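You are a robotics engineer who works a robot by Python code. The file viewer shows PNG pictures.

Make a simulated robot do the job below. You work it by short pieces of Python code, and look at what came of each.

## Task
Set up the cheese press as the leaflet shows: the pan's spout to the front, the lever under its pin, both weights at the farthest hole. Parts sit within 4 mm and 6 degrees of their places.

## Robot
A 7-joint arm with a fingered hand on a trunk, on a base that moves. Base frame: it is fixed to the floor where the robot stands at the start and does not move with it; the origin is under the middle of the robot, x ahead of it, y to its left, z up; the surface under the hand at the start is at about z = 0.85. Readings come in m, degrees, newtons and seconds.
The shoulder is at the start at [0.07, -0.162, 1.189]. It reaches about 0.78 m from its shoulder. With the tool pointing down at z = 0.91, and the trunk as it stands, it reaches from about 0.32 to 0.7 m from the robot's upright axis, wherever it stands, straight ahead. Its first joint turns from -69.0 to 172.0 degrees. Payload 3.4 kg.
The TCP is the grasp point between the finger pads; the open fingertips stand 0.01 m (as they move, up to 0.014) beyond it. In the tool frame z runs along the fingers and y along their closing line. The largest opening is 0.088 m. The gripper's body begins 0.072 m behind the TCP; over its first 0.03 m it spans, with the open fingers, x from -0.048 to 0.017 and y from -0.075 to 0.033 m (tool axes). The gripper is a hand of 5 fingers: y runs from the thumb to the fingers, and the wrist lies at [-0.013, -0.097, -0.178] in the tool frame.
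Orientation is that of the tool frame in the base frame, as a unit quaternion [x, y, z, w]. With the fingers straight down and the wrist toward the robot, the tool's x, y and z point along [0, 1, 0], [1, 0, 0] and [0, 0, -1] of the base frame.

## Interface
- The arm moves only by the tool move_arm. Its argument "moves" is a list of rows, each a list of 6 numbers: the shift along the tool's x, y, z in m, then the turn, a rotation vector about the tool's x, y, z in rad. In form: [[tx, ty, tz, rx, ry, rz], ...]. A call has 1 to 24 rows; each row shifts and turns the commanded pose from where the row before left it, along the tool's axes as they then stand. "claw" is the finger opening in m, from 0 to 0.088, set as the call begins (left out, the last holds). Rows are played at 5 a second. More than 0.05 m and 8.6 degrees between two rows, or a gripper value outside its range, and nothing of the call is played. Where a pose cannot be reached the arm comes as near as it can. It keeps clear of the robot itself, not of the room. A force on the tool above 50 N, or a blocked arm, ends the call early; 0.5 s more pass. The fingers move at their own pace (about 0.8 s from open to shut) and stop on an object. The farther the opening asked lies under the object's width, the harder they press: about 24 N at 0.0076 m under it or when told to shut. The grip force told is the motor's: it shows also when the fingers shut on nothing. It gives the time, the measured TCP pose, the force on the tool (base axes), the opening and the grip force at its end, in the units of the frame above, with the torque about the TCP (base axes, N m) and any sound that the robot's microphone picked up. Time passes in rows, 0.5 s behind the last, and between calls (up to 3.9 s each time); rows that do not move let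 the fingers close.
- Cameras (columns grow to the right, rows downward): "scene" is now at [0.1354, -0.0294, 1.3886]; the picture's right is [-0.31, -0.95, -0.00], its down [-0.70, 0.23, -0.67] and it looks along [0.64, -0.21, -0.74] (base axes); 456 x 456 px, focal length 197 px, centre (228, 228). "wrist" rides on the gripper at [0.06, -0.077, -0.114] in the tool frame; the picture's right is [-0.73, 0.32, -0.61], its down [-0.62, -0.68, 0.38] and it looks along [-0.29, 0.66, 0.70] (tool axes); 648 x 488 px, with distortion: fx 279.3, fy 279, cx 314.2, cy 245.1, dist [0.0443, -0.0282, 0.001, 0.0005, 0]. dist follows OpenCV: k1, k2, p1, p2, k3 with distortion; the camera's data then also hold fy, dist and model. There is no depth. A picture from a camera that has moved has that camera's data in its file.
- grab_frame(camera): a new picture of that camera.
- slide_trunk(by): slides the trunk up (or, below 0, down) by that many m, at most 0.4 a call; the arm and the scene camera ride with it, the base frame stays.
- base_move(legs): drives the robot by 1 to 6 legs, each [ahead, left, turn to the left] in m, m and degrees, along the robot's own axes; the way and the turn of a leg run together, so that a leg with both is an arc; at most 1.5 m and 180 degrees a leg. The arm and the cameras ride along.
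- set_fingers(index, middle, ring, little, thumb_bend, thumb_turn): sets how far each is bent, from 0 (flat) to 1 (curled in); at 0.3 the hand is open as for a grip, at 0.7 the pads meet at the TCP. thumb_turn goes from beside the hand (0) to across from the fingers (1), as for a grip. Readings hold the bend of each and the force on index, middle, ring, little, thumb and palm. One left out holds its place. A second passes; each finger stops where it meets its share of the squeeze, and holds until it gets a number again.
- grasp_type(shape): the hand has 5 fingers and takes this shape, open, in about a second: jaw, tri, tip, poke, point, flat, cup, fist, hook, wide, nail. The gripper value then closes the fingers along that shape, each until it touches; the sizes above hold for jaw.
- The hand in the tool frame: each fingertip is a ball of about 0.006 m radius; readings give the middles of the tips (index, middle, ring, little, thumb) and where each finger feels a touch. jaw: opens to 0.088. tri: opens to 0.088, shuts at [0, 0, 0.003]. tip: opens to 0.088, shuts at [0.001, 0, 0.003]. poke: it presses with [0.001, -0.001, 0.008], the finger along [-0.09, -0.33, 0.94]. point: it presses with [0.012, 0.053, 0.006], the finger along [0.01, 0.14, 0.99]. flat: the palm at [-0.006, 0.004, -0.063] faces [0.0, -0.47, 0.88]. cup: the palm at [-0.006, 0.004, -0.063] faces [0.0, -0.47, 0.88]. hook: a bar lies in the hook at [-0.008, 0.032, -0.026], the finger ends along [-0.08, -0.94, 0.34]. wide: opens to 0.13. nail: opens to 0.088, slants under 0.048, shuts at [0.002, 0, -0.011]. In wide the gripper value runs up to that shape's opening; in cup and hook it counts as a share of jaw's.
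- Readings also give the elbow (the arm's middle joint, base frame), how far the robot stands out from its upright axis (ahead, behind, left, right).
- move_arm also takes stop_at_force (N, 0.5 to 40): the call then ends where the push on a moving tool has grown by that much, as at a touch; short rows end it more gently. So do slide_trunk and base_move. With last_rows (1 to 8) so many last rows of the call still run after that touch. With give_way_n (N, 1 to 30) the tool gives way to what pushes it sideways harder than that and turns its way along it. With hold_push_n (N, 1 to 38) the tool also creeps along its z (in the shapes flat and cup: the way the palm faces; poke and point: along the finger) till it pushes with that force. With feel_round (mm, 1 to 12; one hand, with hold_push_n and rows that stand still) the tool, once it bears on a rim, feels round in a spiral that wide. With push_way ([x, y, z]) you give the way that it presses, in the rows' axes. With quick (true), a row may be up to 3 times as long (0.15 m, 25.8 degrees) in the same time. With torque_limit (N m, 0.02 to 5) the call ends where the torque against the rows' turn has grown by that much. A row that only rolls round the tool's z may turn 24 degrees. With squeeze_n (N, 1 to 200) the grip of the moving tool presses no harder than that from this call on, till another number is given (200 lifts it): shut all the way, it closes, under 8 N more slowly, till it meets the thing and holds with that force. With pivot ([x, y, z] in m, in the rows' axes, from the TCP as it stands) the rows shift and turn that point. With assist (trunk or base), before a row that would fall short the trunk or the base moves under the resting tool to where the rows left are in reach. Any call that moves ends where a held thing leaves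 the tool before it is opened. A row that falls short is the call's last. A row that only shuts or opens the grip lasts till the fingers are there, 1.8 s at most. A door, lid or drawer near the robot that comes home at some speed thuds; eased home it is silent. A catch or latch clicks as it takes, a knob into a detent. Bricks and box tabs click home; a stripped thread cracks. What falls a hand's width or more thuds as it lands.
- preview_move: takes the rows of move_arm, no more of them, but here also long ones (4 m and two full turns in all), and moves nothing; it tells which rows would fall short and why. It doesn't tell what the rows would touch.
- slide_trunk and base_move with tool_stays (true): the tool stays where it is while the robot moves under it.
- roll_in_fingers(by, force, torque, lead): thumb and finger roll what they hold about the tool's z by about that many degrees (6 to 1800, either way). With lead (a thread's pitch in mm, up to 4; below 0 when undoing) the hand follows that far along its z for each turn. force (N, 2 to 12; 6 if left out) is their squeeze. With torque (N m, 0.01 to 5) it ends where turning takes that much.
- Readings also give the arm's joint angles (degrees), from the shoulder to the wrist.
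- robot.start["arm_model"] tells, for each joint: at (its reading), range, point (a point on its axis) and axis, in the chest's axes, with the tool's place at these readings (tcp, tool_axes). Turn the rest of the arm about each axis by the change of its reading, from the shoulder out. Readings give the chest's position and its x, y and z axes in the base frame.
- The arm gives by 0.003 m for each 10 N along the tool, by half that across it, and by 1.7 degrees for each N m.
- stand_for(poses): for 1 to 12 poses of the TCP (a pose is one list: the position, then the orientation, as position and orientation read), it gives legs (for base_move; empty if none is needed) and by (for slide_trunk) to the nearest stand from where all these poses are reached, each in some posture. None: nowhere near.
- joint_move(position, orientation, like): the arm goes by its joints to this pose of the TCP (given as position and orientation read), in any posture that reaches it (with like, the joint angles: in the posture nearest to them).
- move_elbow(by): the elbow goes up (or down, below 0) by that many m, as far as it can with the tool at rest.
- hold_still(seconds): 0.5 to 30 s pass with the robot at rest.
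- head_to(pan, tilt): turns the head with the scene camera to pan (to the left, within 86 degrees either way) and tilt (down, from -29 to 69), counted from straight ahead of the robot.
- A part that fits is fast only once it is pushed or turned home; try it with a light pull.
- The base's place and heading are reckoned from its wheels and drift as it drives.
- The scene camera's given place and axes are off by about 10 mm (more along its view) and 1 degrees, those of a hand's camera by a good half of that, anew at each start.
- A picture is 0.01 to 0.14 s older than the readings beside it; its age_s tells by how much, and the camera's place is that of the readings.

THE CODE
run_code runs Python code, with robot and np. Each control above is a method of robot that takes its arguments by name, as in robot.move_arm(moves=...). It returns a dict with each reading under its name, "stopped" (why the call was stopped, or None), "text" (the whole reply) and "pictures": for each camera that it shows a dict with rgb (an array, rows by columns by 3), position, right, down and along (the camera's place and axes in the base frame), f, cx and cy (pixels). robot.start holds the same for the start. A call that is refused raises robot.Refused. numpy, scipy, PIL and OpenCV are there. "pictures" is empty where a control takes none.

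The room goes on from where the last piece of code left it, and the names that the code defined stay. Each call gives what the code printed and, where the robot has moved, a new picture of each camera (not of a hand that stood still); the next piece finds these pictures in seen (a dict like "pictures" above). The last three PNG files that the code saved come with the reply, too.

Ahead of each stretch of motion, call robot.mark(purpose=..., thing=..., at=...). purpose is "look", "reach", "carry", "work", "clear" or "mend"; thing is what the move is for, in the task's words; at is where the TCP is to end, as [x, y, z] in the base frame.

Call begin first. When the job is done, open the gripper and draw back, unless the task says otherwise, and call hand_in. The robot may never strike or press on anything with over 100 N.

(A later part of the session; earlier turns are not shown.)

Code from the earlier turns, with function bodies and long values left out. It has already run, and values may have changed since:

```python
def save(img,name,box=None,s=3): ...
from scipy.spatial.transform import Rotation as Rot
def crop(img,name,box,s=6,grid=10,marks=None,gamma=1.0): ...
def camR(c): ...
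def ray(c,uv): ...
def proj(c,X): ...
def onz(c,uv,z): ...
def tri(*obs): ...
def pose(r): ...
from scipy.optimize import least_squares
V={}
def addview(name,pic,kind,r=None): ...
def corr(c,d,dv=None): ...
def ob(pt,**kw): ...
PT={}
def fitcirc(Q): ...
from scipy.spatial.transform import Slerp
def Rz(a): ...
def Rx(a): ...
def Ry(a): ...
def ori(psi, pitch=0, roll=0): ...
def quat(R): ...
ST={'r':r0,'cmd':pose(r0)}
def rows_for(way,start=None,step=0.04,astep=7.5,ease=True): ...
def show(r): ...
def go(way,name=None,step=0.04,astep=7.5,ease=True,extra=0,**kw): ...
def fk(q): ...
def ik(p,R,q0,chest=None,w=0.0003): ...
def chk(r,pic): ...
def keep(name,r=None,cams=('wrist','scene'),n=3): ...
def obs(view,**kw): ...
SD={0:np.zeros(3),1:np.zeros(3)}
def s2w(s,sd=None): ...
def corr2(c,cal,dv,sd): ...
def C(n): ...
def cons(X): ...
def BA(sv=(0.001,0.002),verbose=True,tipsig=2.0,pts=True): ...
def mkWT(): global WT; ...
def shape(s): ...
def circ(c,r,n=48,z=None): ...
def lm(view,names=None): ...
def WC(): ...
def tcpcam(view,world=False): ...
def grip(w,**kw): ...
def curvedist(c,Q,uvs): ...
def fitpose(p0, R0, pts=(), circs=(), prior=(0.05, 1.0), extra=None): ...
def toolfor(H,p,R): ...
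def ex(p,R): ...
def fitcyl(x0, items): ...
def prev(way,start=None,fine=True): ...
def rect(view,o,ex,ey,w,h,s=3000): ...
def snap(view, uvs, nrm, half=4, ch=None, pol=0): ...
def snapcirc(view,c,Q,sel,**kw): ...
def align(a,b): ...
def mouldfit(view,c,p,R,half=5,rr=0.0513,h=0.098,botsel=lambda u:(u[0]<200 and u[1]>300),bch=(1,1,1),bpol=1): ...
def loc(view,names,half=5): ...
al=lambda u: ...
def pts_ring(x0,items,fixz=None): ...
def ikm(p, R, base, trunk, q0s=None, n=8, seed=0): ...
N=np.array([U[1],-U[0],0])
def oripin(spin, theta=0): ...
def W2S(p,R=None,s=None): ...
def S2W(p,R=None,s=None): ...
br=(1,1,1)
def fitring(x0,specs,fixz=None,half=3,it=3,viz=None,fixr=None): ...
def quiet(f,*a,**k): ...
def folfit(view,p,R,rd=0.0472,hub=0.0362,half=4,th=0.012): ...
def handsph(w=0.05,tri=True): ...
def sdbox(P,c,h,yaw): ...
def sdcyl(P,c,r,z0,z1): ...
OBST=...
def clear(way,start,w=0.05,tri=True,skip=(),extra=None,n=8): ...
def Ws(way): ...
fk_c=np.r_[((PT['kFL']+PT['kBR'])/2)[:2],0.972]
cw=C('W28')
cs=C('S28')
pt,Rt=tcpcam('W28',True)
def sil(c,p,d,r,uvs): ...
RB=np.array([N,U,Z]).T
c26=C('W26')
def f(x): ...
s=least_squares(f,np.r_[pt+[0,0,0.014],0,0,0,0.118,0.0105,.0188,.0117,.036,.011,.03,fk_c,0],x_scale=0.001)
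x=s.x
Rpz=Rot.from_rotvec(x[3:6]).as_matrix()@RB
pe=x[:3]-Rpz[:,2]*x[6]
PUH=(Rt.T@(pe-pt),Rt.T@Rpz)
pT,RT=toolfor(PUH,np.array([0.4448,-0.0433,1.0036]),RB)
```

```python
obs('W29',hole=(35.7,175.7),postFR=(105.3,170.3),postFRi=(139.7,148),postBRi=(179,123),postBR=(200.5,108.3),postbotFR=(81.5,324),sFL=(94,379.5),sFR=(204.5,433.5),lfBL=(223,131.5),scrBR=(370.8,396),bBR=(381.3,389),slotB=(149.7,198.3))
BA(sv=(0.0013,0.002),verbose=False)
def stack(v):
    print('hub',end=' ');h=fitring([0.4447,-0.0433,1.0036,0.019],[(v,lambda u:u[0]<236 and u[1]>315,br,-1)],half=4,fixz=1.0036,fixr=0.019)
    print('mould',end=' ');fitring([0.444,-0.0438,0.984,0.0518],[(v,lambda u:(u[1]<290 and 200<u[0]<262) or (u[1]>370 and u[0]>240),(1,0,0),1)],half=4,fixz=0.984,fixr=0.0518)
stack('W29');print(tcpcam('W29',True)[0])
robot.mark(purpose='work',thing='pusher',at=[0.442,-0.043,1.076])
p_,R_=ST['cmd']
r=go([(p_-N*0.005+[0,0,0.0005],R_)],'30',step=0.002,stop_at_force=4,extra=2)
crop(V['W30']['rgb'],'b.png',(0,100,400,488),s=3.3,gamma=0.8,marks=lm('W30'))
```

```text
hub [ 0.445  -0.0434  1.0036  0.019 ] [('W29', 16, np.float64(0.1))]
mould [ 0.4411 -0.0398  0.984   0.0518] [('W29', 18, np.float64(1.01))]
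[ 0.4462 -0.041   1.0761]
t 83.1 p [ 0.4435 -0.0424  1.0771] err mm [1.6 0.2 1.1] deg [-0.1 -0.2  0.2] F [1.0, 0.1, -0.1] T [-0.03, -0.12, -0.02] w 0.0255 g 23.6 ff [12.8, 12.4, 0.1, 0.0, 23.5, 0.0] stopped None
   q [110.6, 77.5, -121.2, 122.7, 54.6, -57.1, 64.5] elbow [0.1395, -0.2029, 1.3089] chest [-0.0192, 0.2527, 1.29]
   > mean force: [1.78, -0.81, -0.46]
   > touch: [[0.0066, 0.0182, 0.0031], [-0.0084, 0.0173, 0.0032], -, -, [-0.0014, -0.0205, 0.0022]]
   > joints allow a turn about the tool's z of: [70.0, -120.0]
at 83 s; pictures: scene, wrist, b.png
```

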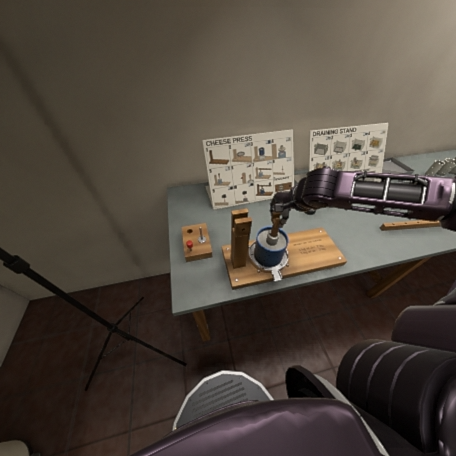

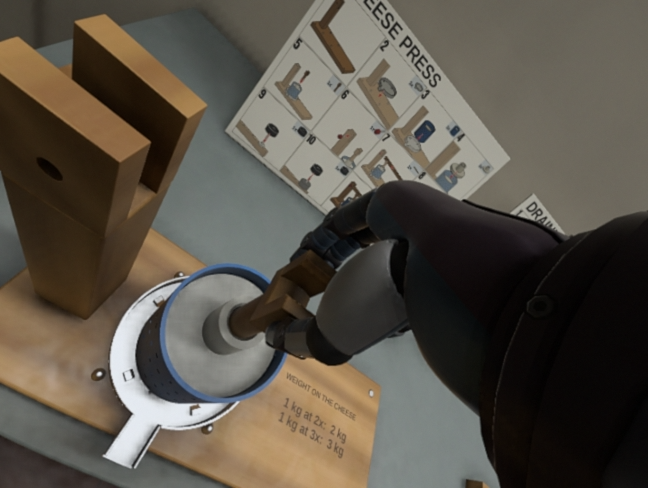

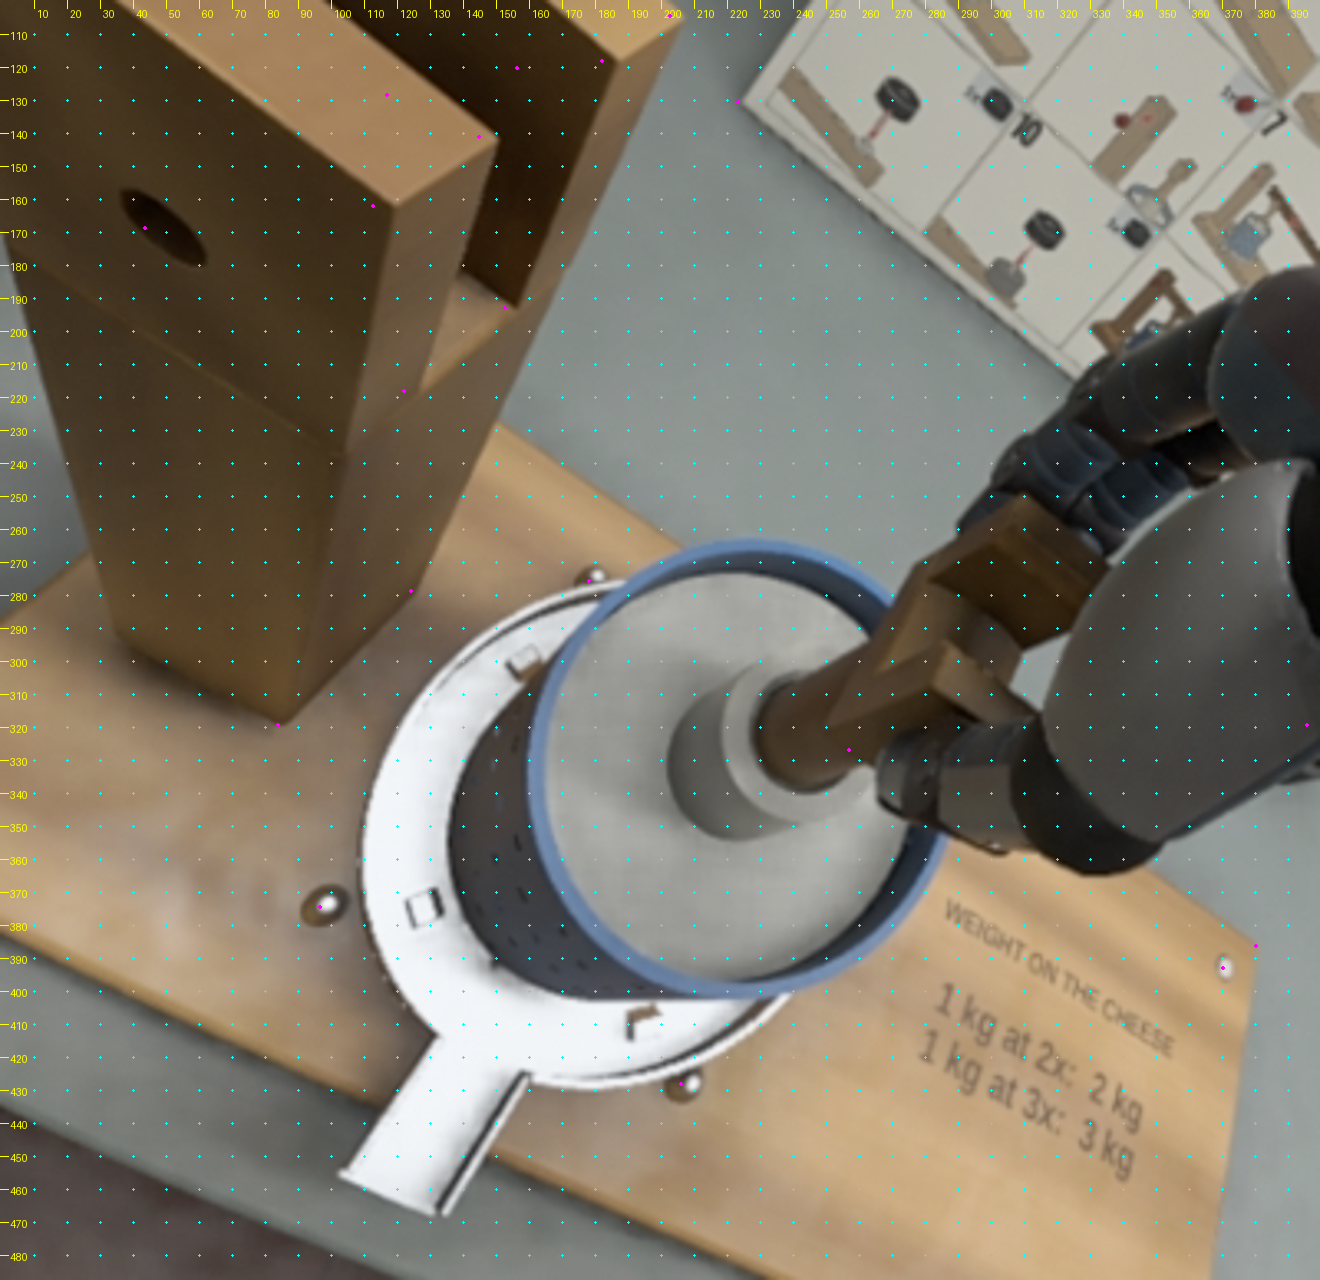

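```python
obs('W30',hole=(49,168.3),postFR=(118.7,162),postFRi=(150.7,141.3),postBRi=(187.3,118),postbotFR=(85.3,319),sFL=(98,374),sFR=(206.8,428.3),lfBL=(223.5,130.3),scrBR=(370.6,392.7),bBR=(380.7,385.7),slotB=(156.3,193))
BA(sv=(0.0013,0.002),verbose=False)
def stack(v):
    print('hub',end=' ');h=fitring([0.444,-0.0433,1.0036,0.019],[(v,lambda u:u[0]<236 and u[1]>315,br,-1)],half=4,fixz=1.0036,fixr=0.019)
    print('disc',end=' ');fitring([0.444,-0.0433,0.9685,0.0477],[(v,lambda u:(u[1]<290 and 205<u[0]<255) or (u[1]>365 and u[0]>225),br,-1)],half=4,fixz=0.9685,fixr=0.0477)
    print('mould',end=' ');fitring([0.444,-0.0438,0.984,0.0487],[(v,lambda u:u[0]<190 and u[1]>295,(1,0.3,0),-1)],half=3,fixz=0.984,fixr=0.0487)
    print('foot',end=' ');fitring([0.444,-0.0438,0.884,0.0518],[(v,lambda u:u[0]<165 and u[1]>318,br,1)],fixz=0.884,fixr=0.0518,half=3)
    pt,Rt=tcpcam(v,True);print('fork',pt+Rt@(PUH[0]+PUH[1][:,2]*0.10),'end',pt+Rt@PUH[0])
stack('W29');stack('W30')
PC=np.mean([PT[k] for k in('sBL','sBR','sFL','sFR')],0);print(PC)
```

```text
hub [ 0.445  -0.0434  1.0036  0.019 ] [('W29', 16, np.float64(0.1))]
disc [ 0.4451 -0.0437  0.9685  0.0477] [('W29', 18, np.float64(0.19))]
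mould [ 0.4439 -0.0439  0.984   0.0487] [('W29', 15, np.float64(0.18))]
foot [ 0.4441 -0.0443  0.884   0.0518] [('W29', 17, np.float64(0.07))]
fork [ 0.4461 -0.0419  1.0742] end [ 0.4461 -0.0419  0.9742]
hub [ 0.4431 -0.0431  1.0036  0.019 ] [('W30', 14, np.float64(0.1))]
disc [ 0.4436 -0.0437  0.9685  0.0477] [('W30', 18, np.float64(0.24))]
mould [ 0.4438 -0.0437  0.984   0.0487] [('W30', 13, np.float64(0.13))]
foot [ 0.4439 -0.0444  0.884   0.0518] [('W30', 15, np.float64(0.5))]
fork [ 0.4411 -0.0415  1.0747] end [ 0.4414 -0.0417  0.9747]
[ 0.4418 -0.0429  0.8832]
at 83 s; pictures: none, as the robot has not moved
```

```python
OBST['pusher']=lambda P:np.minimum(sdbox(P,(0.443,-0.0433,1.073),(0.019,0.012,0.018),-5.9),sdcyl(P,(0.443,-0.0433),0.019,0.96,1.06))
HOLE=PT['hole'].copy();PIN=PT['pintop'].copy();print(HOLE,PIN)
p_,R_=S2W(*ST['cmd'])
Rpn=ori(0);gp=PIN-[0,0,0.012]
way=[(p_+[0,0,0.045],R_),([0.49,0.0,1.15],ori(-4)),([0.54,0.12,1.145],ori(-2)),([0.553,0.2,1.06],Rpn),(gp+[0,0,0.04],Rpn)]
clear(way+[(gp,Rpn)],(p_+[0,0,0.02],R_),0.05)
def mid(Ra,Rb,s): return Slerp([0,1],Rot.from_matrix(np.array([Ra,Rb])))(s).as_matrix()
for spin in (30,45,60):
    Ri=oripin(spin)
    w2=[(gp,Rpn),(gp+[0,0,0.06],Rpn),([0.47,0.22,1.03],mid(Rpn,Ri,0.3)),([0.37,0.17,1.07],mid(Rpn,Ri,0.7)),(HOLE-N*0.085,Ri),(HOLE-N*0.014,Ri)]
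    print(spin);prev(Ws(way+w2));clear(w2[1:],w2[0],0.02,skip=('pin',),extra=np.array([[0,0,0.04,0.004]]))
    print(ikm(*w2[-2],(-0.018,0.253,0),0.1),ikm(*w2[-1],(-0.018,0.253,0),0.1))
```

```text
[0.4296 0.0717 1.0832] [0.5529 0.2171 0.9326]
{'post': (0.023, 2.4, [0.0, -0.031, 0.002]), 'block': (0.024, 6.0, [0.007, 0.031, 0.003]), 'pin': (0.008, 6.0, [0.0, -0.031, -0.025]), 'peg': (0.008, 6.0, [-0.035, 0.02, -0.045]), 'pusher': (0.002, 0.0, [-0.007, 0.031, 0.003])}
30
23 rows: would fall short: row 15, 16, 17, 18, 19, 20, 21, 22, 23 (row 15: joint 3, 6 at its end (1 is at the shoulder); short by 0.019 m and 7.0 degrees; another posture of the arm reaches the last pose; with assist the robot looks for a place from which the rows are in reach)
{'table': (0.025, 0.0, [0.0, 0.0, 0.04]), 'post': (-0.026, 5.0, [0.0, 0.0, 0.04]), 'block': (-0.009, 0.0, [0.0, 0.0, 0.04]), 'peg': (0.008, 0.0, [-0.035, 0.02, -0.045])}
(np.float64(9.9), array([  18.,   75.,  -84.,  134.,   79.,   64., -112.]), array([ 0.1067, -0.4537,  1.1874])) (np.float64(18.5), array([  24.,   71.,  -75.,  126.,   85.,   55., -106.]), array([ 0.1274, -0.4456,  1.1751]))
45
23 rows: would fall short: row 15, 16, 17, 18, 19, 20, 21, 22, 23 (row 15: joint 3, 6 at its end (1 is at the shoulder); short by 0.019 m and 6.0 degrees; another posture of the arm reaches the last pose; with assist the robot looks for a place from which the rows are in reach)
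{'table': (0.025, 0.0, [0.0, 0.0, 0.04]), 'post': (-0.026, 5.0, [0.0, 0.0, 0.04]), 'block': (-0.009, 0.0, [0.0, 0.0, 0.04]), 'peg': (0.008, 0.0, [-0.035, 0.02, -0.045])}
(np.float64(13.8), array([ -8.,  66., -54., 130.,  70.,  62., -96.]), array([ 0.0661, -0.4366,  1.143 ])) (np.float64(22.1), array([ -4.,  59., -43., 122.,  73.,  49., -89.]), array([ 0.0798, -0.4183,  1.1133]))
60
22 rows: would fall short: row 14, 15, 16, 17, 18, 19, 20, 21, 22 (row 14: joint 3, 6 at its end (1 is at the shoulder); short by 0.008 m and 2.0 degrees; another posture of the arm reaches the last pose; with assist the robot looks for a place from which the rows are in reach)
{'table': (0.025, 0.0, [0.0, 0.0, 0.04]), 'post': (-0.026, 5.0, [0.0, 0.0, 0.04]), 'block': (-0.009, 0.0, [0.0, 0.0, 0.04]), 'peg': (0.008, 0.0, [-0.035, 0.02, -0.045])}
(np.float64(16.0), array([ -13.,   58.,  -47.,  127., -114.,  -65.,   97.]), array([ 0.047 , -0.4146,  1.1091])) (np.float64(22.0), array([ -0.,  55., -48., 119.,  72.,  59., -79.]), array([ 0.0881, -0.4056,  1.0967]))
at 83 s; pictures: scene, wrist
```

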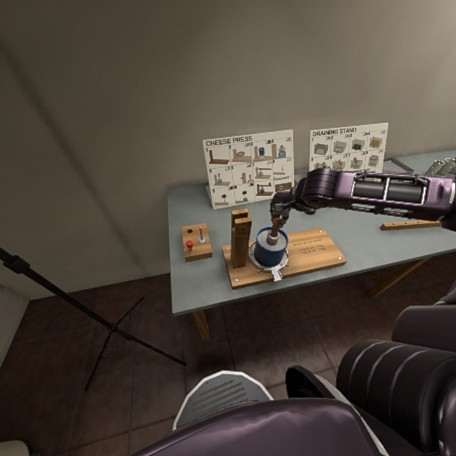

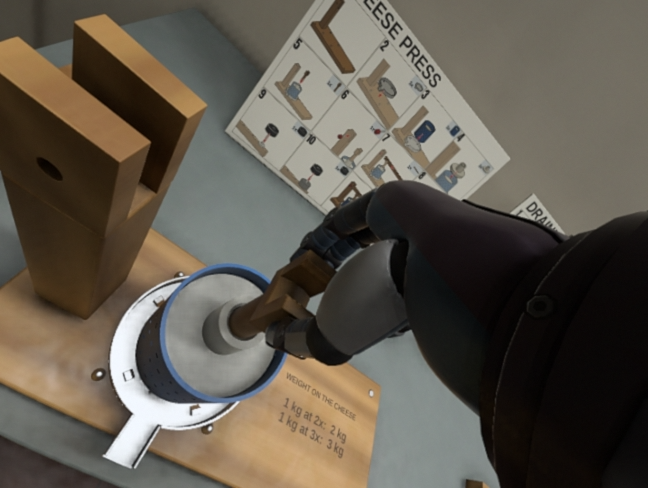

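```python
Rpn=ori(-22)
way=[(p_+[0,0,0.045],R_),([0.49,0.0,1.155],ori(-6)),([0.545,0.12,1.15],ori(-12)),([0.555,0.205,1.06],ori(-20)),(gp+[0,0,0.04],Rpn)]
clear(way+[(gp,Rpn)],(p_+[0,0,0.02],R_),0.045)
for back in (0.13,0.18):
 for spin in (30,60,90):
    Ri=oripin(spin);o=np.array([back,0,0])
    w2=[(gp,Rpn),(gp+[0,0,0.08],Rpn),(o+[0.365,0.16,1.05],mid(Rpn,Ri,0.5)),(o+HOLE-N*0.085,Ri),(o+HOLE-N*0.014,Ri)]
    print(back,spin,end=' ');prev(Ws(way+w2))
    print('   ',ikm(HOLE-N*0.085,Ri,(-0.018-back,0.253,0),0.1),ikm(HOLE-N*0.014,Ri,(-0.018-back,0.253,0),0.1))
```

```text
{'post': (0.029, 2.3, [0.0, -0.028, 0.002]), 'block': (0.024, 6.0, [0.007, 0.028, 0.003]), 'pin': (0.006, 6.0, [0.0, -0.028, -0.025]), 'peg': (0.017, 6.0, [-0.035, 0.02, -0.045]), 'pusher': (-0.001, 0.0, [-0.007, 0.028, 0.003])}
0.13 30 19 rows: would fall short: row 12, 13, 14, 15, 16, 17, 18, 19 (row 12: joint 3, 6 at its end (1 is at the shoulder); short by 0.004 m and 2.0 degrees; another posture of the arm reaches the last pose; with assist the robot looks for a place from which the rows are in reach)
    (np.float64(27.2), array([  33.,   64.,  -76.,  117.,   89.,   49., -103.]), array([ 0.162 , -0.43  ,  1.1613])) (np.float64(40.9), array([ 36.,  57., -69., 103.,  85.,  40., -93.]), array([ 0.1906, -0.4081,  1.1426]))
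0.13 60 23 rows: would fall short: row 15, 16, 17, 18, 19, 20, 21, 22, 23 (row 15: joint 3, 6 at its end (1 is at the shoulder); short by 0.009 m and 5.0 degrees; another posture of the arm reaches the last pose; with assist the robot looks for a place from which the rows are in reach)
    (np.float64(23.8), array([ 15.,  52., -55., 110.,  78.,  57., -78.]), array([ 0.1379, -0.392 ,  1.0915])) (np.float64(32.8), array([ 21.,  44., -49.,  96.,  73.,  48., -68.]), array([ 0.1713, -0.363 ,  1.0751]))
0.13 90 23 rows: would fall short: row 15, 16, 17, 18, 19, 20, 21, 22, 23 (row 15: joint 3, 6 at its end (1 is at the shoulder); short by 0.006 m and 3.0 degrees; another posture of the arm reaches the last pose; with assist the robot looks for a place from which the rows are in reach)
    (np.float64(16.9), array([  7.,  38., -45., 106.,  75.,  64., -59.]), array([ 0.1224, -0.3376,  1.0383])) (np.float64(24.1), array([ 16.,  32., -41.,  92.,  73.,  57., -51.]), array([ 0.1655, -0.3095,  1.0332]))
0.18 30 19 rows: would fall short: row 13, 14, 15, 16, 17, 18, 19 (row 13: joint 3, 6 at its end (1 is at the shoulder); short by 0.009 m and 7.0 degrees; another posture of the arm reaches the last pose; with assist the robot looks for a place from which the rows are in reach)
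    (np.float64(36.6), array([ 36.,  59., -71., 107.,  88.,  43., -98.]), array([ 0.1835, -0.4136,  1.1463])) (np.float64(43.1), array([ 44.,  51., -72.,  91.,  81.,  38., -85.]), array([ 0.2242, -0.3874,  1.1409]))
0.18 60 23 rows: would fall short: row 16, 17, 18, 19, 20, 21, 22, 23 (row 16: joint 3, 6 at its end (1 is at the shoulder); short by 0.014 m and 9.0 degrees; another posture of the arm reaches the last pose; with assist the robot looks for a place from which the rows are in reach)
    (np.float64(24.4), array([ 26.,  49., -61., 101.,  80.,  57., -74.]), array([ 0.1777, -0.3796,  1.0953])) (np.float64(31.0), array([ 32.,  41., -58.,  84.,  74.,  50., -63.]), array([ 0.2162, -0.3478,  1.0878]))
0.18 90 23 rows: would fall short: row 16, 17, 18, 19, 20, 21, 22, 23 (row 16: joint 3, 6 at its end (1 is at the shoulder); short by 0.012 m and 8.0 degrees; another posture of the arm reaches the last pose; with assist the robot looks for a place from which the rows are in reach)
    (np.float64(22.9), array([ 13.,  32., -41.,  97.,  74.,  58., -54.]), array([ 0.1514, -0.3132,  1.0305])) (np.float64(24.3), array([ 25.,  28., -44.,  80.,  73.,  57., -46.]), array([ 0.2083, -0.2924,  1.0438]))
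at 83 s; pictures: scene, wrist
```

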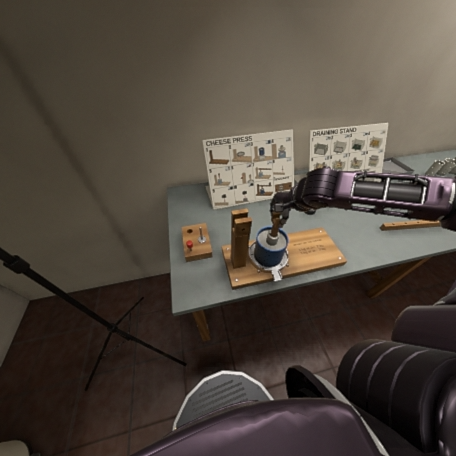

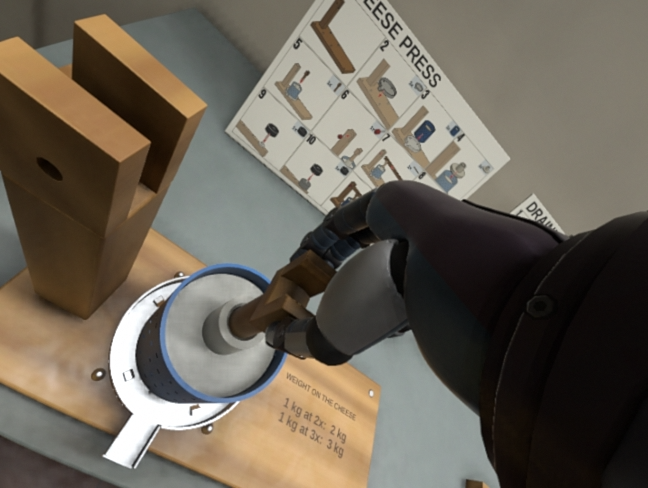

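```python
robot.mark(purpose='clear',thing='pusher',at=[0.442,-0.043,1.12])
r=grip(0.052)
robot.mark(purpose='reach',thing='pin',at=gp.tolist())
r=go(Ws([way[0]]),'31',step=0.025)
r=go(Ws(way[1:]),'32',claw=0.045)
crop(V['W31']['rgb'],'a.png',(0,100,400,488),s=3.3,gamma=0.8,marks=lm('W31'))
crop(V['W32']['rgb'],'b.png',(120,180,420,460),s=4.6,gamma=0.7,marks=lm('W32'))
```

```text
t 84.5 p [ 0.4407 -0.0433  1.0755] err mm [-1.2 -0.7 -0.5] deg [-0.2 -0.2 -0. ] F [-1.0, 0.1, 0.1] T [0.0, 0.01, -0.02] w 0.0541 g 0.0 ff [0.0, 0.0, 0.0, 0.0, 0.0, 0.1] stopped None
   q [110.6, 77.4, -121.2, 122.7, 55.0, -57.2, 64.3] elbow [0.1395, -0.2029, 1.3089] chest [-0.0198, 0.2528, 1.29]
   > mean force: [0.51, -0.06, 0.05]
   > joints allow a turn about the tool's z of: [70.0, -120.0]
   tips [[0.007, 0.0323, 0.0032], [-0.0066, 0.0321, 0.0038], [-0.0209, -0.0061, -0.0484], [-0.0305, -0.0065, -0.053], [-0.0001, -0.033, 0.0027]] [0.46, 0.46, 0.96, 0.97, 0.45, 0.99]
t 85.4 p [ 0.442  -0.0423  1.1217] err mm [0.1 0.3 0.7] deg [-0.2 -0.2 -0. ] F [0.7, -0.1, -0.9] T [0.01, 0.04, 0.02] w 0.0538 g 0.0 ff [0.0, 0.1, 0.0, 0.0, 0.1, 0.1] stopped None
   q [115.6, 78.2, -116.6, 122.8, 63.2, -63.2, 58.8] elbow [0.138, -0.2028, 1.3175] chest [-0.0198, 0.2528, 1.29]
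   > joints allow a turn about the tool's z of: [60.0, -110.0]
t 88.4 p [0.5545 0.2156 0.9593] err mm [ 0.3 -0.1 -1.3] deg [-0.   0.3  0.2] F [0.1, -0.5, 0.6] T [0.0, -0.01, -0.01] w 0.0445 g 0.1 ff [0.0, 0.0, 0.0, 0.0, 0.1, 0.1] stopped None
   q [87.8, 14.3, -120.5, 83.8, 50.4, -66.6, 111.0] elbow [0.356, 0.0433, 1.2742] chest [-0.0188, 0.2552, 1.2993]
   > joints allow a turn about the tool's z of: [60.0, -60.0]
at 88 s; pictures: scene, wrist, a.png, b.png
```

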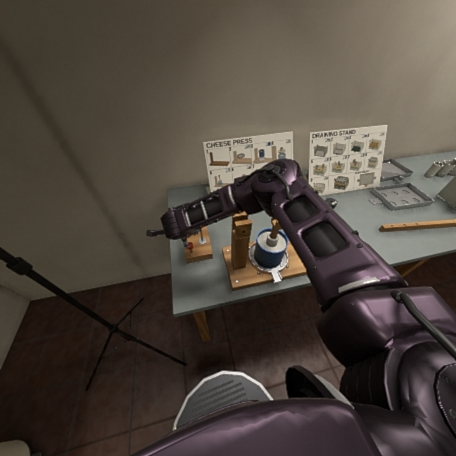

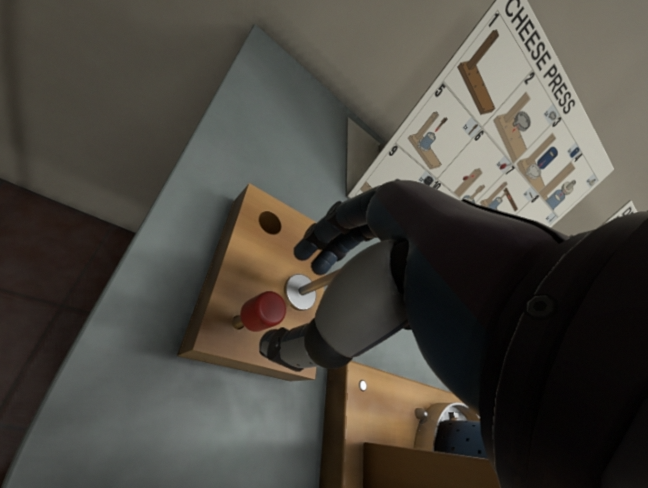

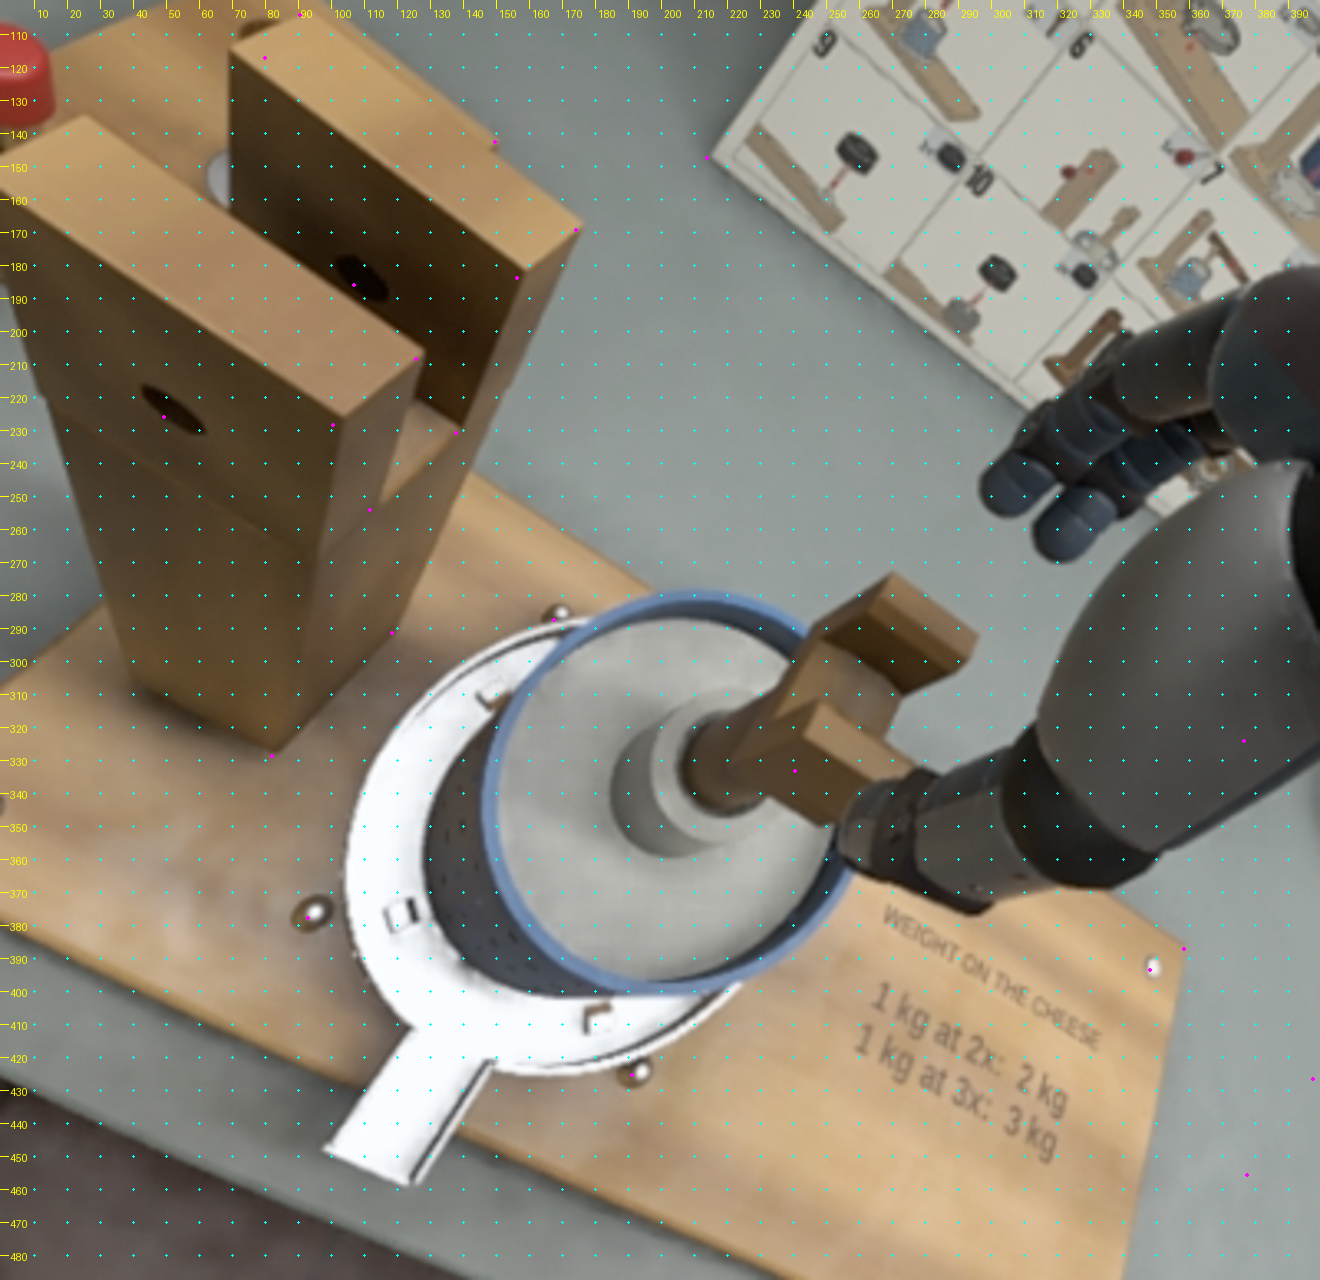

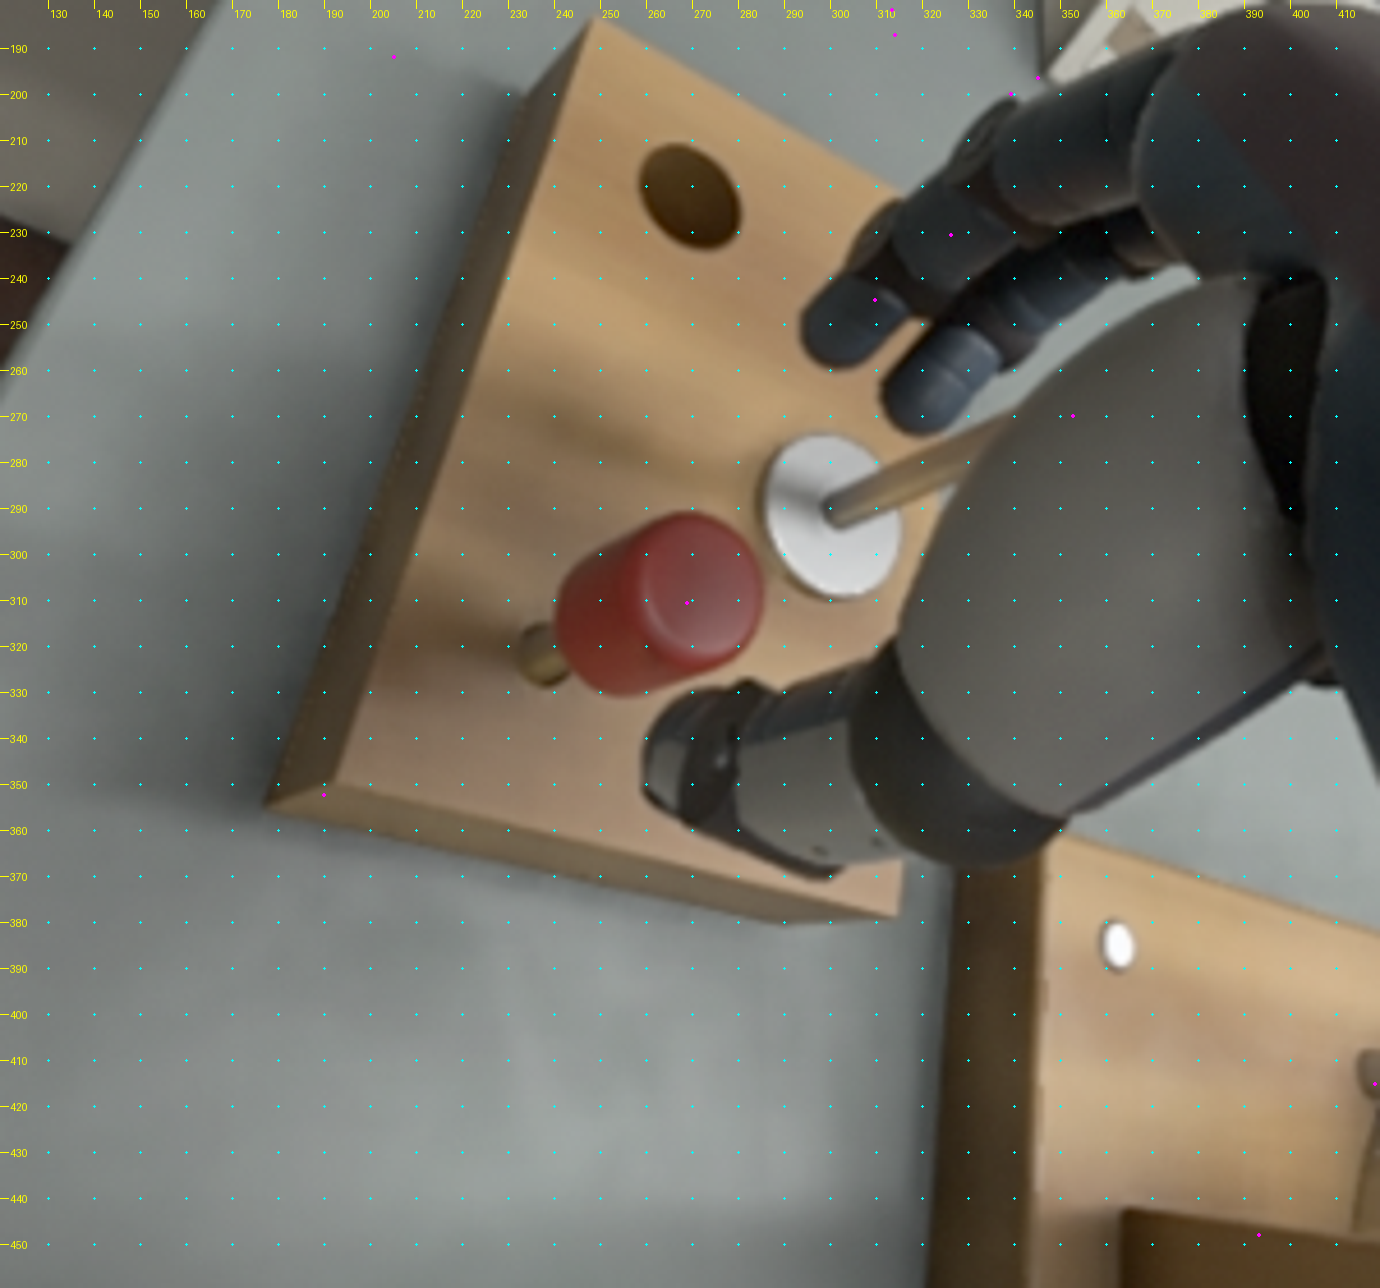

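```python
obs('W31',hole=(52.3,223.5),holeB=(109.3,184),postFR=(103.7,226),postFRi=(128.3,206),postBRi=(159,181.5),postBR=(176.7,167),postbotFR=(83.3,328),sFL=(94.3,376.3),sFR=(192,424.3),lfBL=(214.7,147),scrBR=(349,392.5),slotB=(140,229.3))
obs('W32',pintop=(271.7,307.3),blkFL=(191.5,349.7),lfBL=(346,196.7),scrBL=(362.7,384.8),blkBL=(249,182.7))
obs('W3',scrBL=(335,142.7));obs('W19',scrBL=(340.3,415.5));obs('W26',blkBL=(207,279));obs('W20',blkBL=(350,153.3));obs('S26',scrBL=(227.6,247))
BA(sv=(0.0013,0.002),verbose=False);print(SD[3],PT['pintop'],tcpcam('W32',True)[0],tcpcam('W32')[0])
def forkfit(view,pts,p0):
    c=C(view);a,b,h,ai,hi=.0188,.0116,.0356,.0101,.0249
    M_=dict(BL=(a,b,0),BR=(a,-b,0),FL=(-a,b,0),BLb=(a,b,-h),FRb=(-a,-b,-h),BiL=(ai,b,-hi),BiR=(ai,-b,-hi))
    return fitpose(np.array(p0),RB,[(c,np.array(M_[k]),uv,0.7) for k,uv in pts.items()],prior=(0.05,0.03),extra=lambda p,R:(p[2]-1.0905)/0.0007)
pf,Rf3=forkfit('W31',dict(BL=(270,273),BR=(296.3,292.7),FL=(242.7,322),BLb=(245.3,288.7),FRb=(247.5,350),BiR=(272.7,311)),[0.443,-0.043,1.09]);print(pf,np.degrees(Rot.from_matrix(Rf3@RB.T).as_rotvec()))
FORK=pf
pt,Rt=tcpcam('W32');ST['cmd']=(pt*0.6+pose(ST['r'])[0]*0.4,ST['cmd'][1])
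PIN=PT['pintop'].copy();gp=PIN-[0,0,0.011]
r=go(Ws([(gp,Rpn)]),step=0.012,stop_at_force=4,claw=0.04)
if not r['stopped']: r=grip(0.0);keep('33',cams=('wrist',));crop(V['W33']['rgb'],'a.png',(220,220,380,380),s=8,gamma=0.6)
```

```text
[-0.0017  0.001   0.001 ] [0.5534 0.2169 0.9328] [0.5543 0.2174 0.9602] [0.556  0.2158 0.9602]
res [-0.2 -0.4 -0.4 -0.5  0.2  0.3  1.  -1.  -0.2  1.  -0.3  0.4 -0.3]
sd [0.0004 0.0003 0.0006 0.0103 0.0102 0.0092]
[ 0.4437 -0.0432  1.0903] [0.5065 0.4678 0.0996]
t 91.0 p [0.5547 0.2148 0.9227] err mm [-0.3 -0.5  0.9] deg [0.  0.2 0.2] F [0.1, 0.2, 0.2] T [0.03, -0.02, -0.01] w 0.0398 g 0.0 ff [0.0, 0.0, 0.0, 0.1, 0.0, 0.0] stopped None
   q [82.6, 12.9, -121.1, 78.9, 46.8, -64.1, 111.8] elbow [0.3558, 0.0477, 1.245] chest [-0.0186, 0.2554, 1.2993]
   > joints allow a turn about the tool's z of: [60.0, -60.0]
t 92.5 p [0.5548 0.2146 0.9227] err mm [-0.2 -0.7  0.9] deg [0.  0.2 0.2] F [-0.1, 0.3, 0.4] T [-0.01, -0.02, -0.01] w 0.0146 g 21.4 ff [0.6, 1.2, 0.0, 0.0, 1.9, 0.0] stopped None
   q [82.6, 12.9, -121.1, 78.9, 46.8, -64.1, 111.8] elbow [0.3558, 0.0477, 1.245] chest [-0.0186, 0.2554, 1.2993]
   > mean force: [0.05, -0.2, 0.35]
   > touch: [[0.0053, 0.007, 0.0031], [-0.0055, 0.007, 0.0041], -, -, [-0.001, -0.0134, 0.0028]]
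   > joints allow a turn about the tool's z of: [60.0, -60.0]
   tips [[0.0079, 0.0124, 0.0029], [-0.0068, 0.0111, 0.0041], [-0.0214, -0.0057, -0.0461], [-0.0304, -0.0072, -0.0523], [0.0001, -0.0185, 0.0033]] [0.65, 0.65, 0.95, 0.96, 0.6, 1.0]
at 93 s; pictures: scene, wrist, a.png
```

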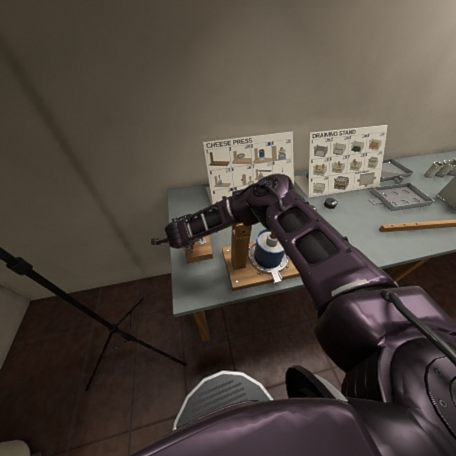

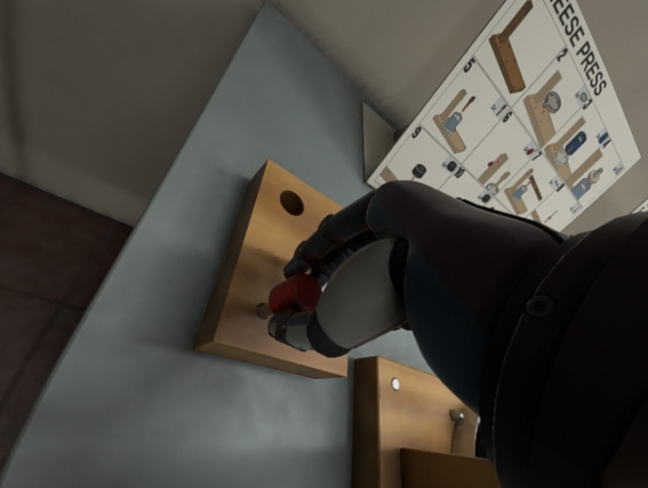

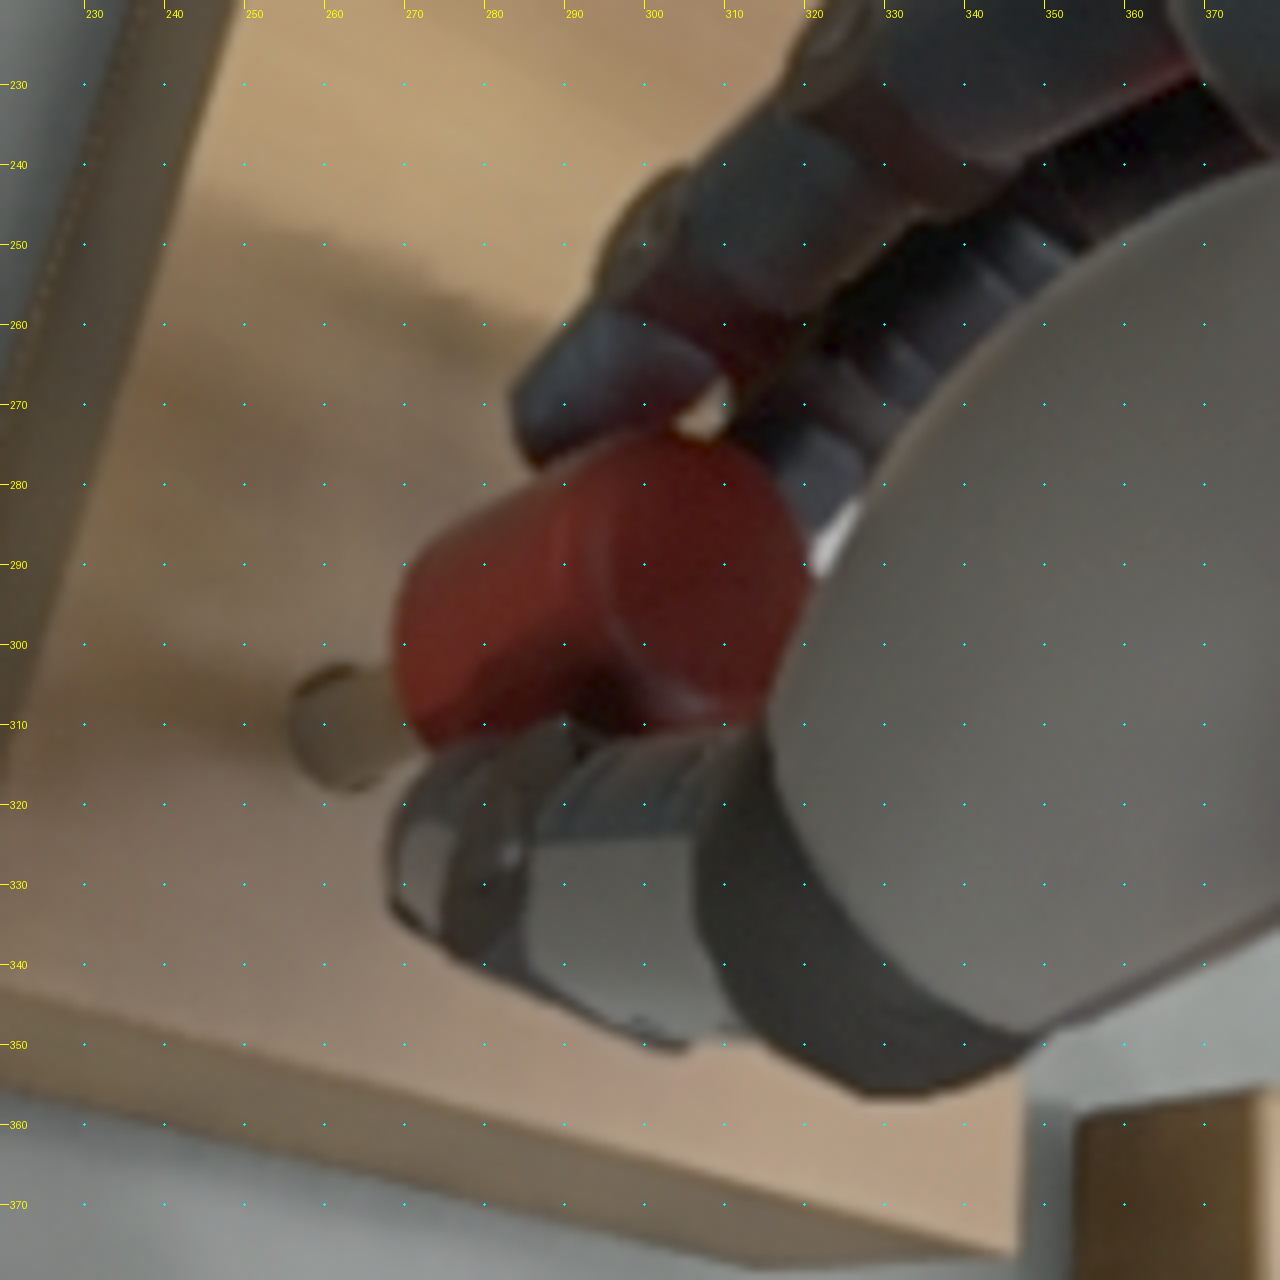

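```python
robot.mark(purpose='carry',thing='pin',at=(HOLE-N*0.014).tolist())
r=go(Ws([(gp+[0,0,0.04],Rpn)]),step=0.01,stop_at_force=10)
print(r['fingertips'])
if not r['stopped'] and r['finger forces'][4]>8:
    r=go(Ws([(gp+[-0.01,0.01,0.09],Rpn)]),'34',step=0.03)
else: keep('34')
crop(V['W34']['rgb'],'a.png',(200,220,360,380),s=8,gamma=0.6)
```

```text
t 94.7 p [0.5547 0.2145 0.9634] err mm [-0.3 -0.8  1.6] deg [0.  0.2 0.2] F [0.5, 0.1, 0.1] T [0.02, -0.02, -0.03] w 0.0097 g 22.5 ff [12.6, 11.4, 0.0, 0.0, 19.6, 0.0] stopped None
   q [87.7, 14.8, -119.7, 84.1, 50.2, -67.1, 110.5] elbow [0.3552, 0.0376, 1.2736] chest [-0.0187, 0.2554, 1.2996]
   > touch: [[0.0099, 0.0075, 0.0024], [-0.004, 0.0081, 0.0051], -, -, [0.0002, -0.0115, 0.0017]]
   > joints allow a turn about the tool's z of: [60.0, -60.0]
[[0.0123, 0.0097, 0.0031], [-0.0054, 0.0097, 0.0032], [-0.0214, -0.0041, -0.055], [-0.0311, -0.0035, -0.0596], [-0.0022, -0.0135, 0.0017]]
t 96.1 p [0.5443 0.2252 1.0123] err mm [-0.8 -0.1  0.5] deg [0.  0.2 0.2] F [-0.4, -0.8, 0.7] T [0.04, 0.01, 0.01] w 0.0 g 16.5 ff [0.0, 0.1, 0.0, 0.1, 0.1, 0.0] stopped stopped in row 2: the held thing left the tool; the commanded pose is now the measured one
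   q [92.6, 15.5, -118.1, 90.2, 53.7, -71.5, 111.1] elbow [0.3559, 0.0361, 1.3096] chest [-0.0186, 0.2552, 1.3096]
   > joints allow a turn about the tool's z of: [60.0, -60.0]
   > heard: thud
   > stopped in row 2: the held thing left the tool; the commanded pose is now the measured one
at 97 s; pictures: scene, wrist, a.png
```

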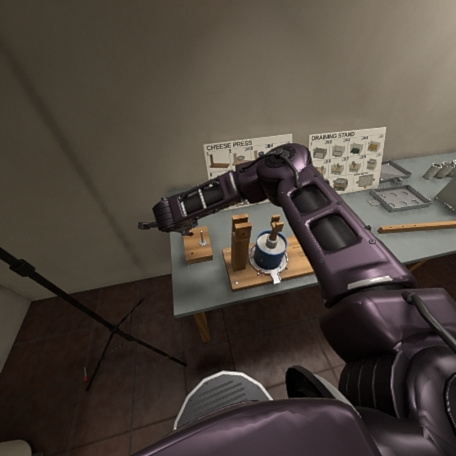

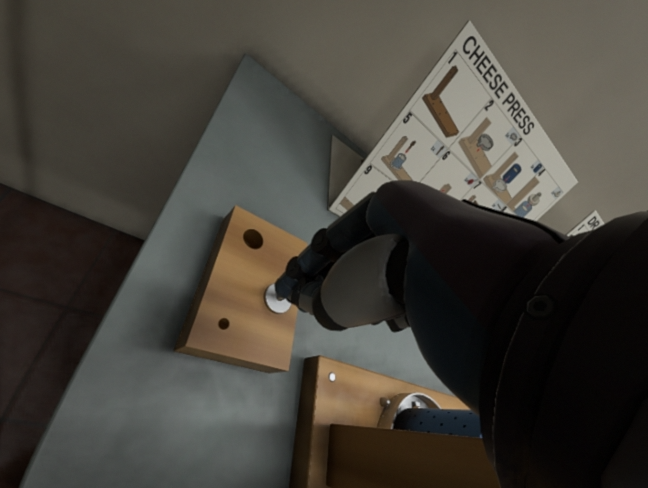

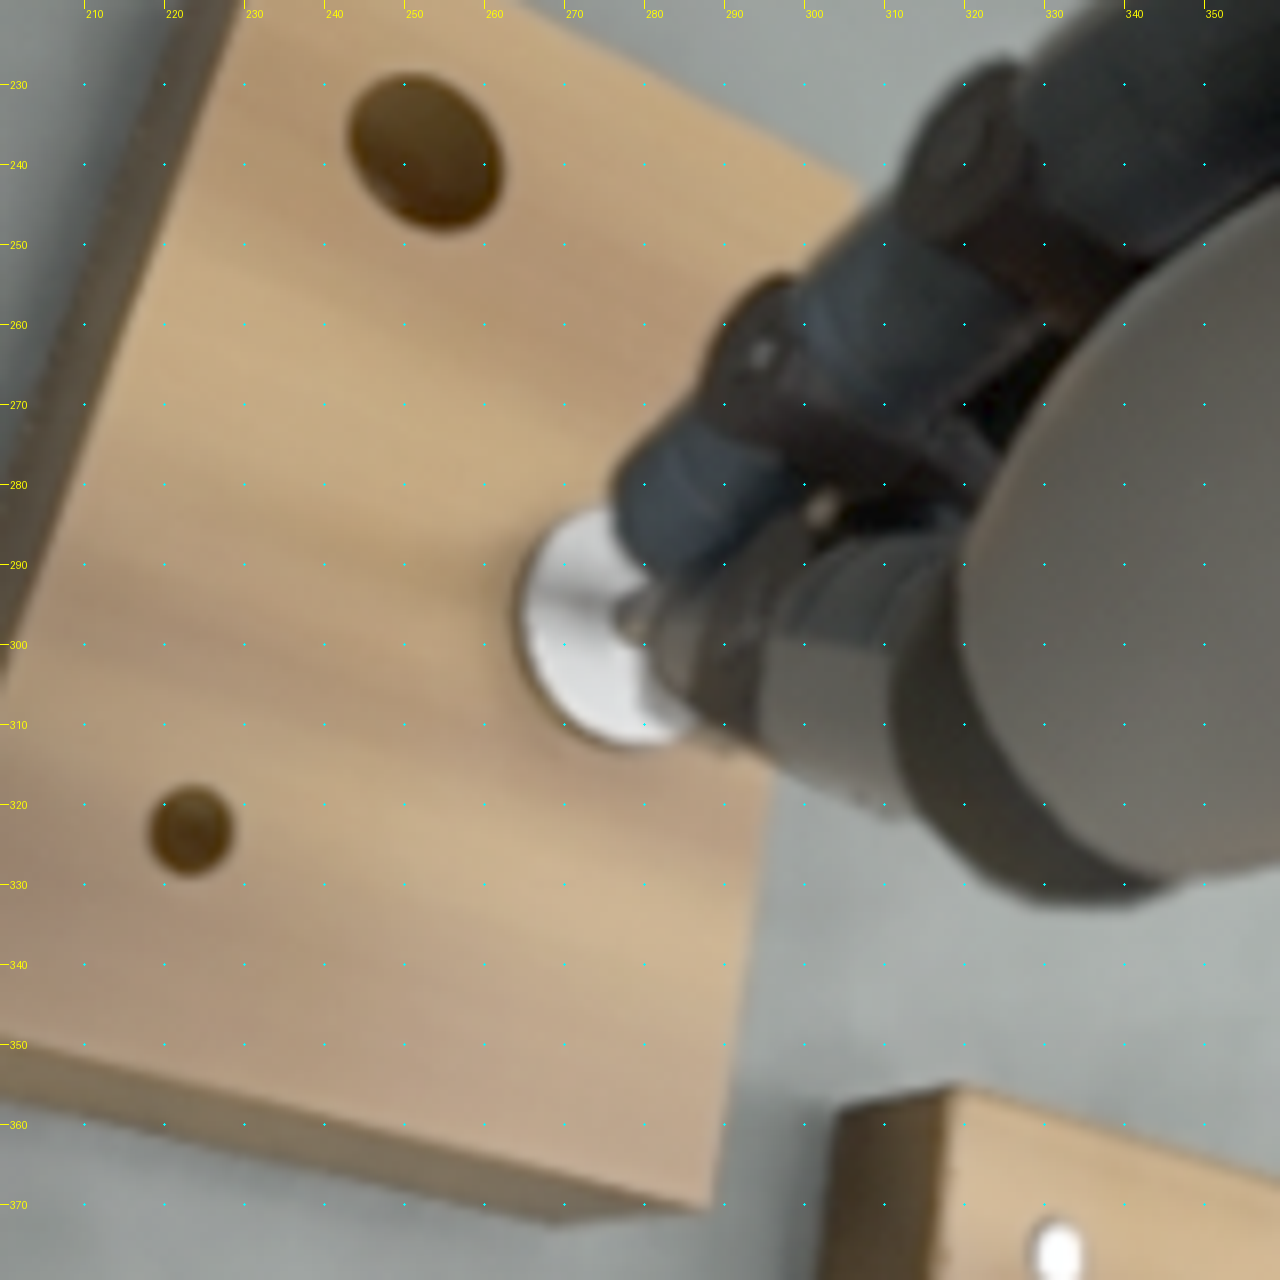

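```python
crop(V['S34']['rgb'],'a.png',(50,330,130,410),s=14,gamma=0.5)
crop(V['S34']['rgb'],'b.png',(0,230,280,456),s=5,gamma=0.5,grid=20)
c=C('S34')
print([onz(c,u,0.01) for u in [(86,370),(87,378),(85,390),(186,365),(143,297),(205,340)]],onz(c,(110,327),0.2))
print(ST['r']['trunk travel left (down, up)'],ST['r']['stands out'],ST['r']['robot x, y, heading'])
```

```text
[array([0.5298, 0.9957, 0.01  ]), array([0.4846, 0.985 , 0.01  ]), array([0.4269, 0.9891, 0.01  ]), array([0.3569, 0.4087, 0.01  ]), array([0.8937, 0.6397, 0.01  ]), array([0.4539, 0.2612, 0.01  ])] [0.6645 0.7876 0.2   ]
[-0.796, 0.144] [0.599, 0.261, 0.261, 0.291] [-0.0181, 0.253, -0.1]
at 97 s; pictures: a.png, b.png
```

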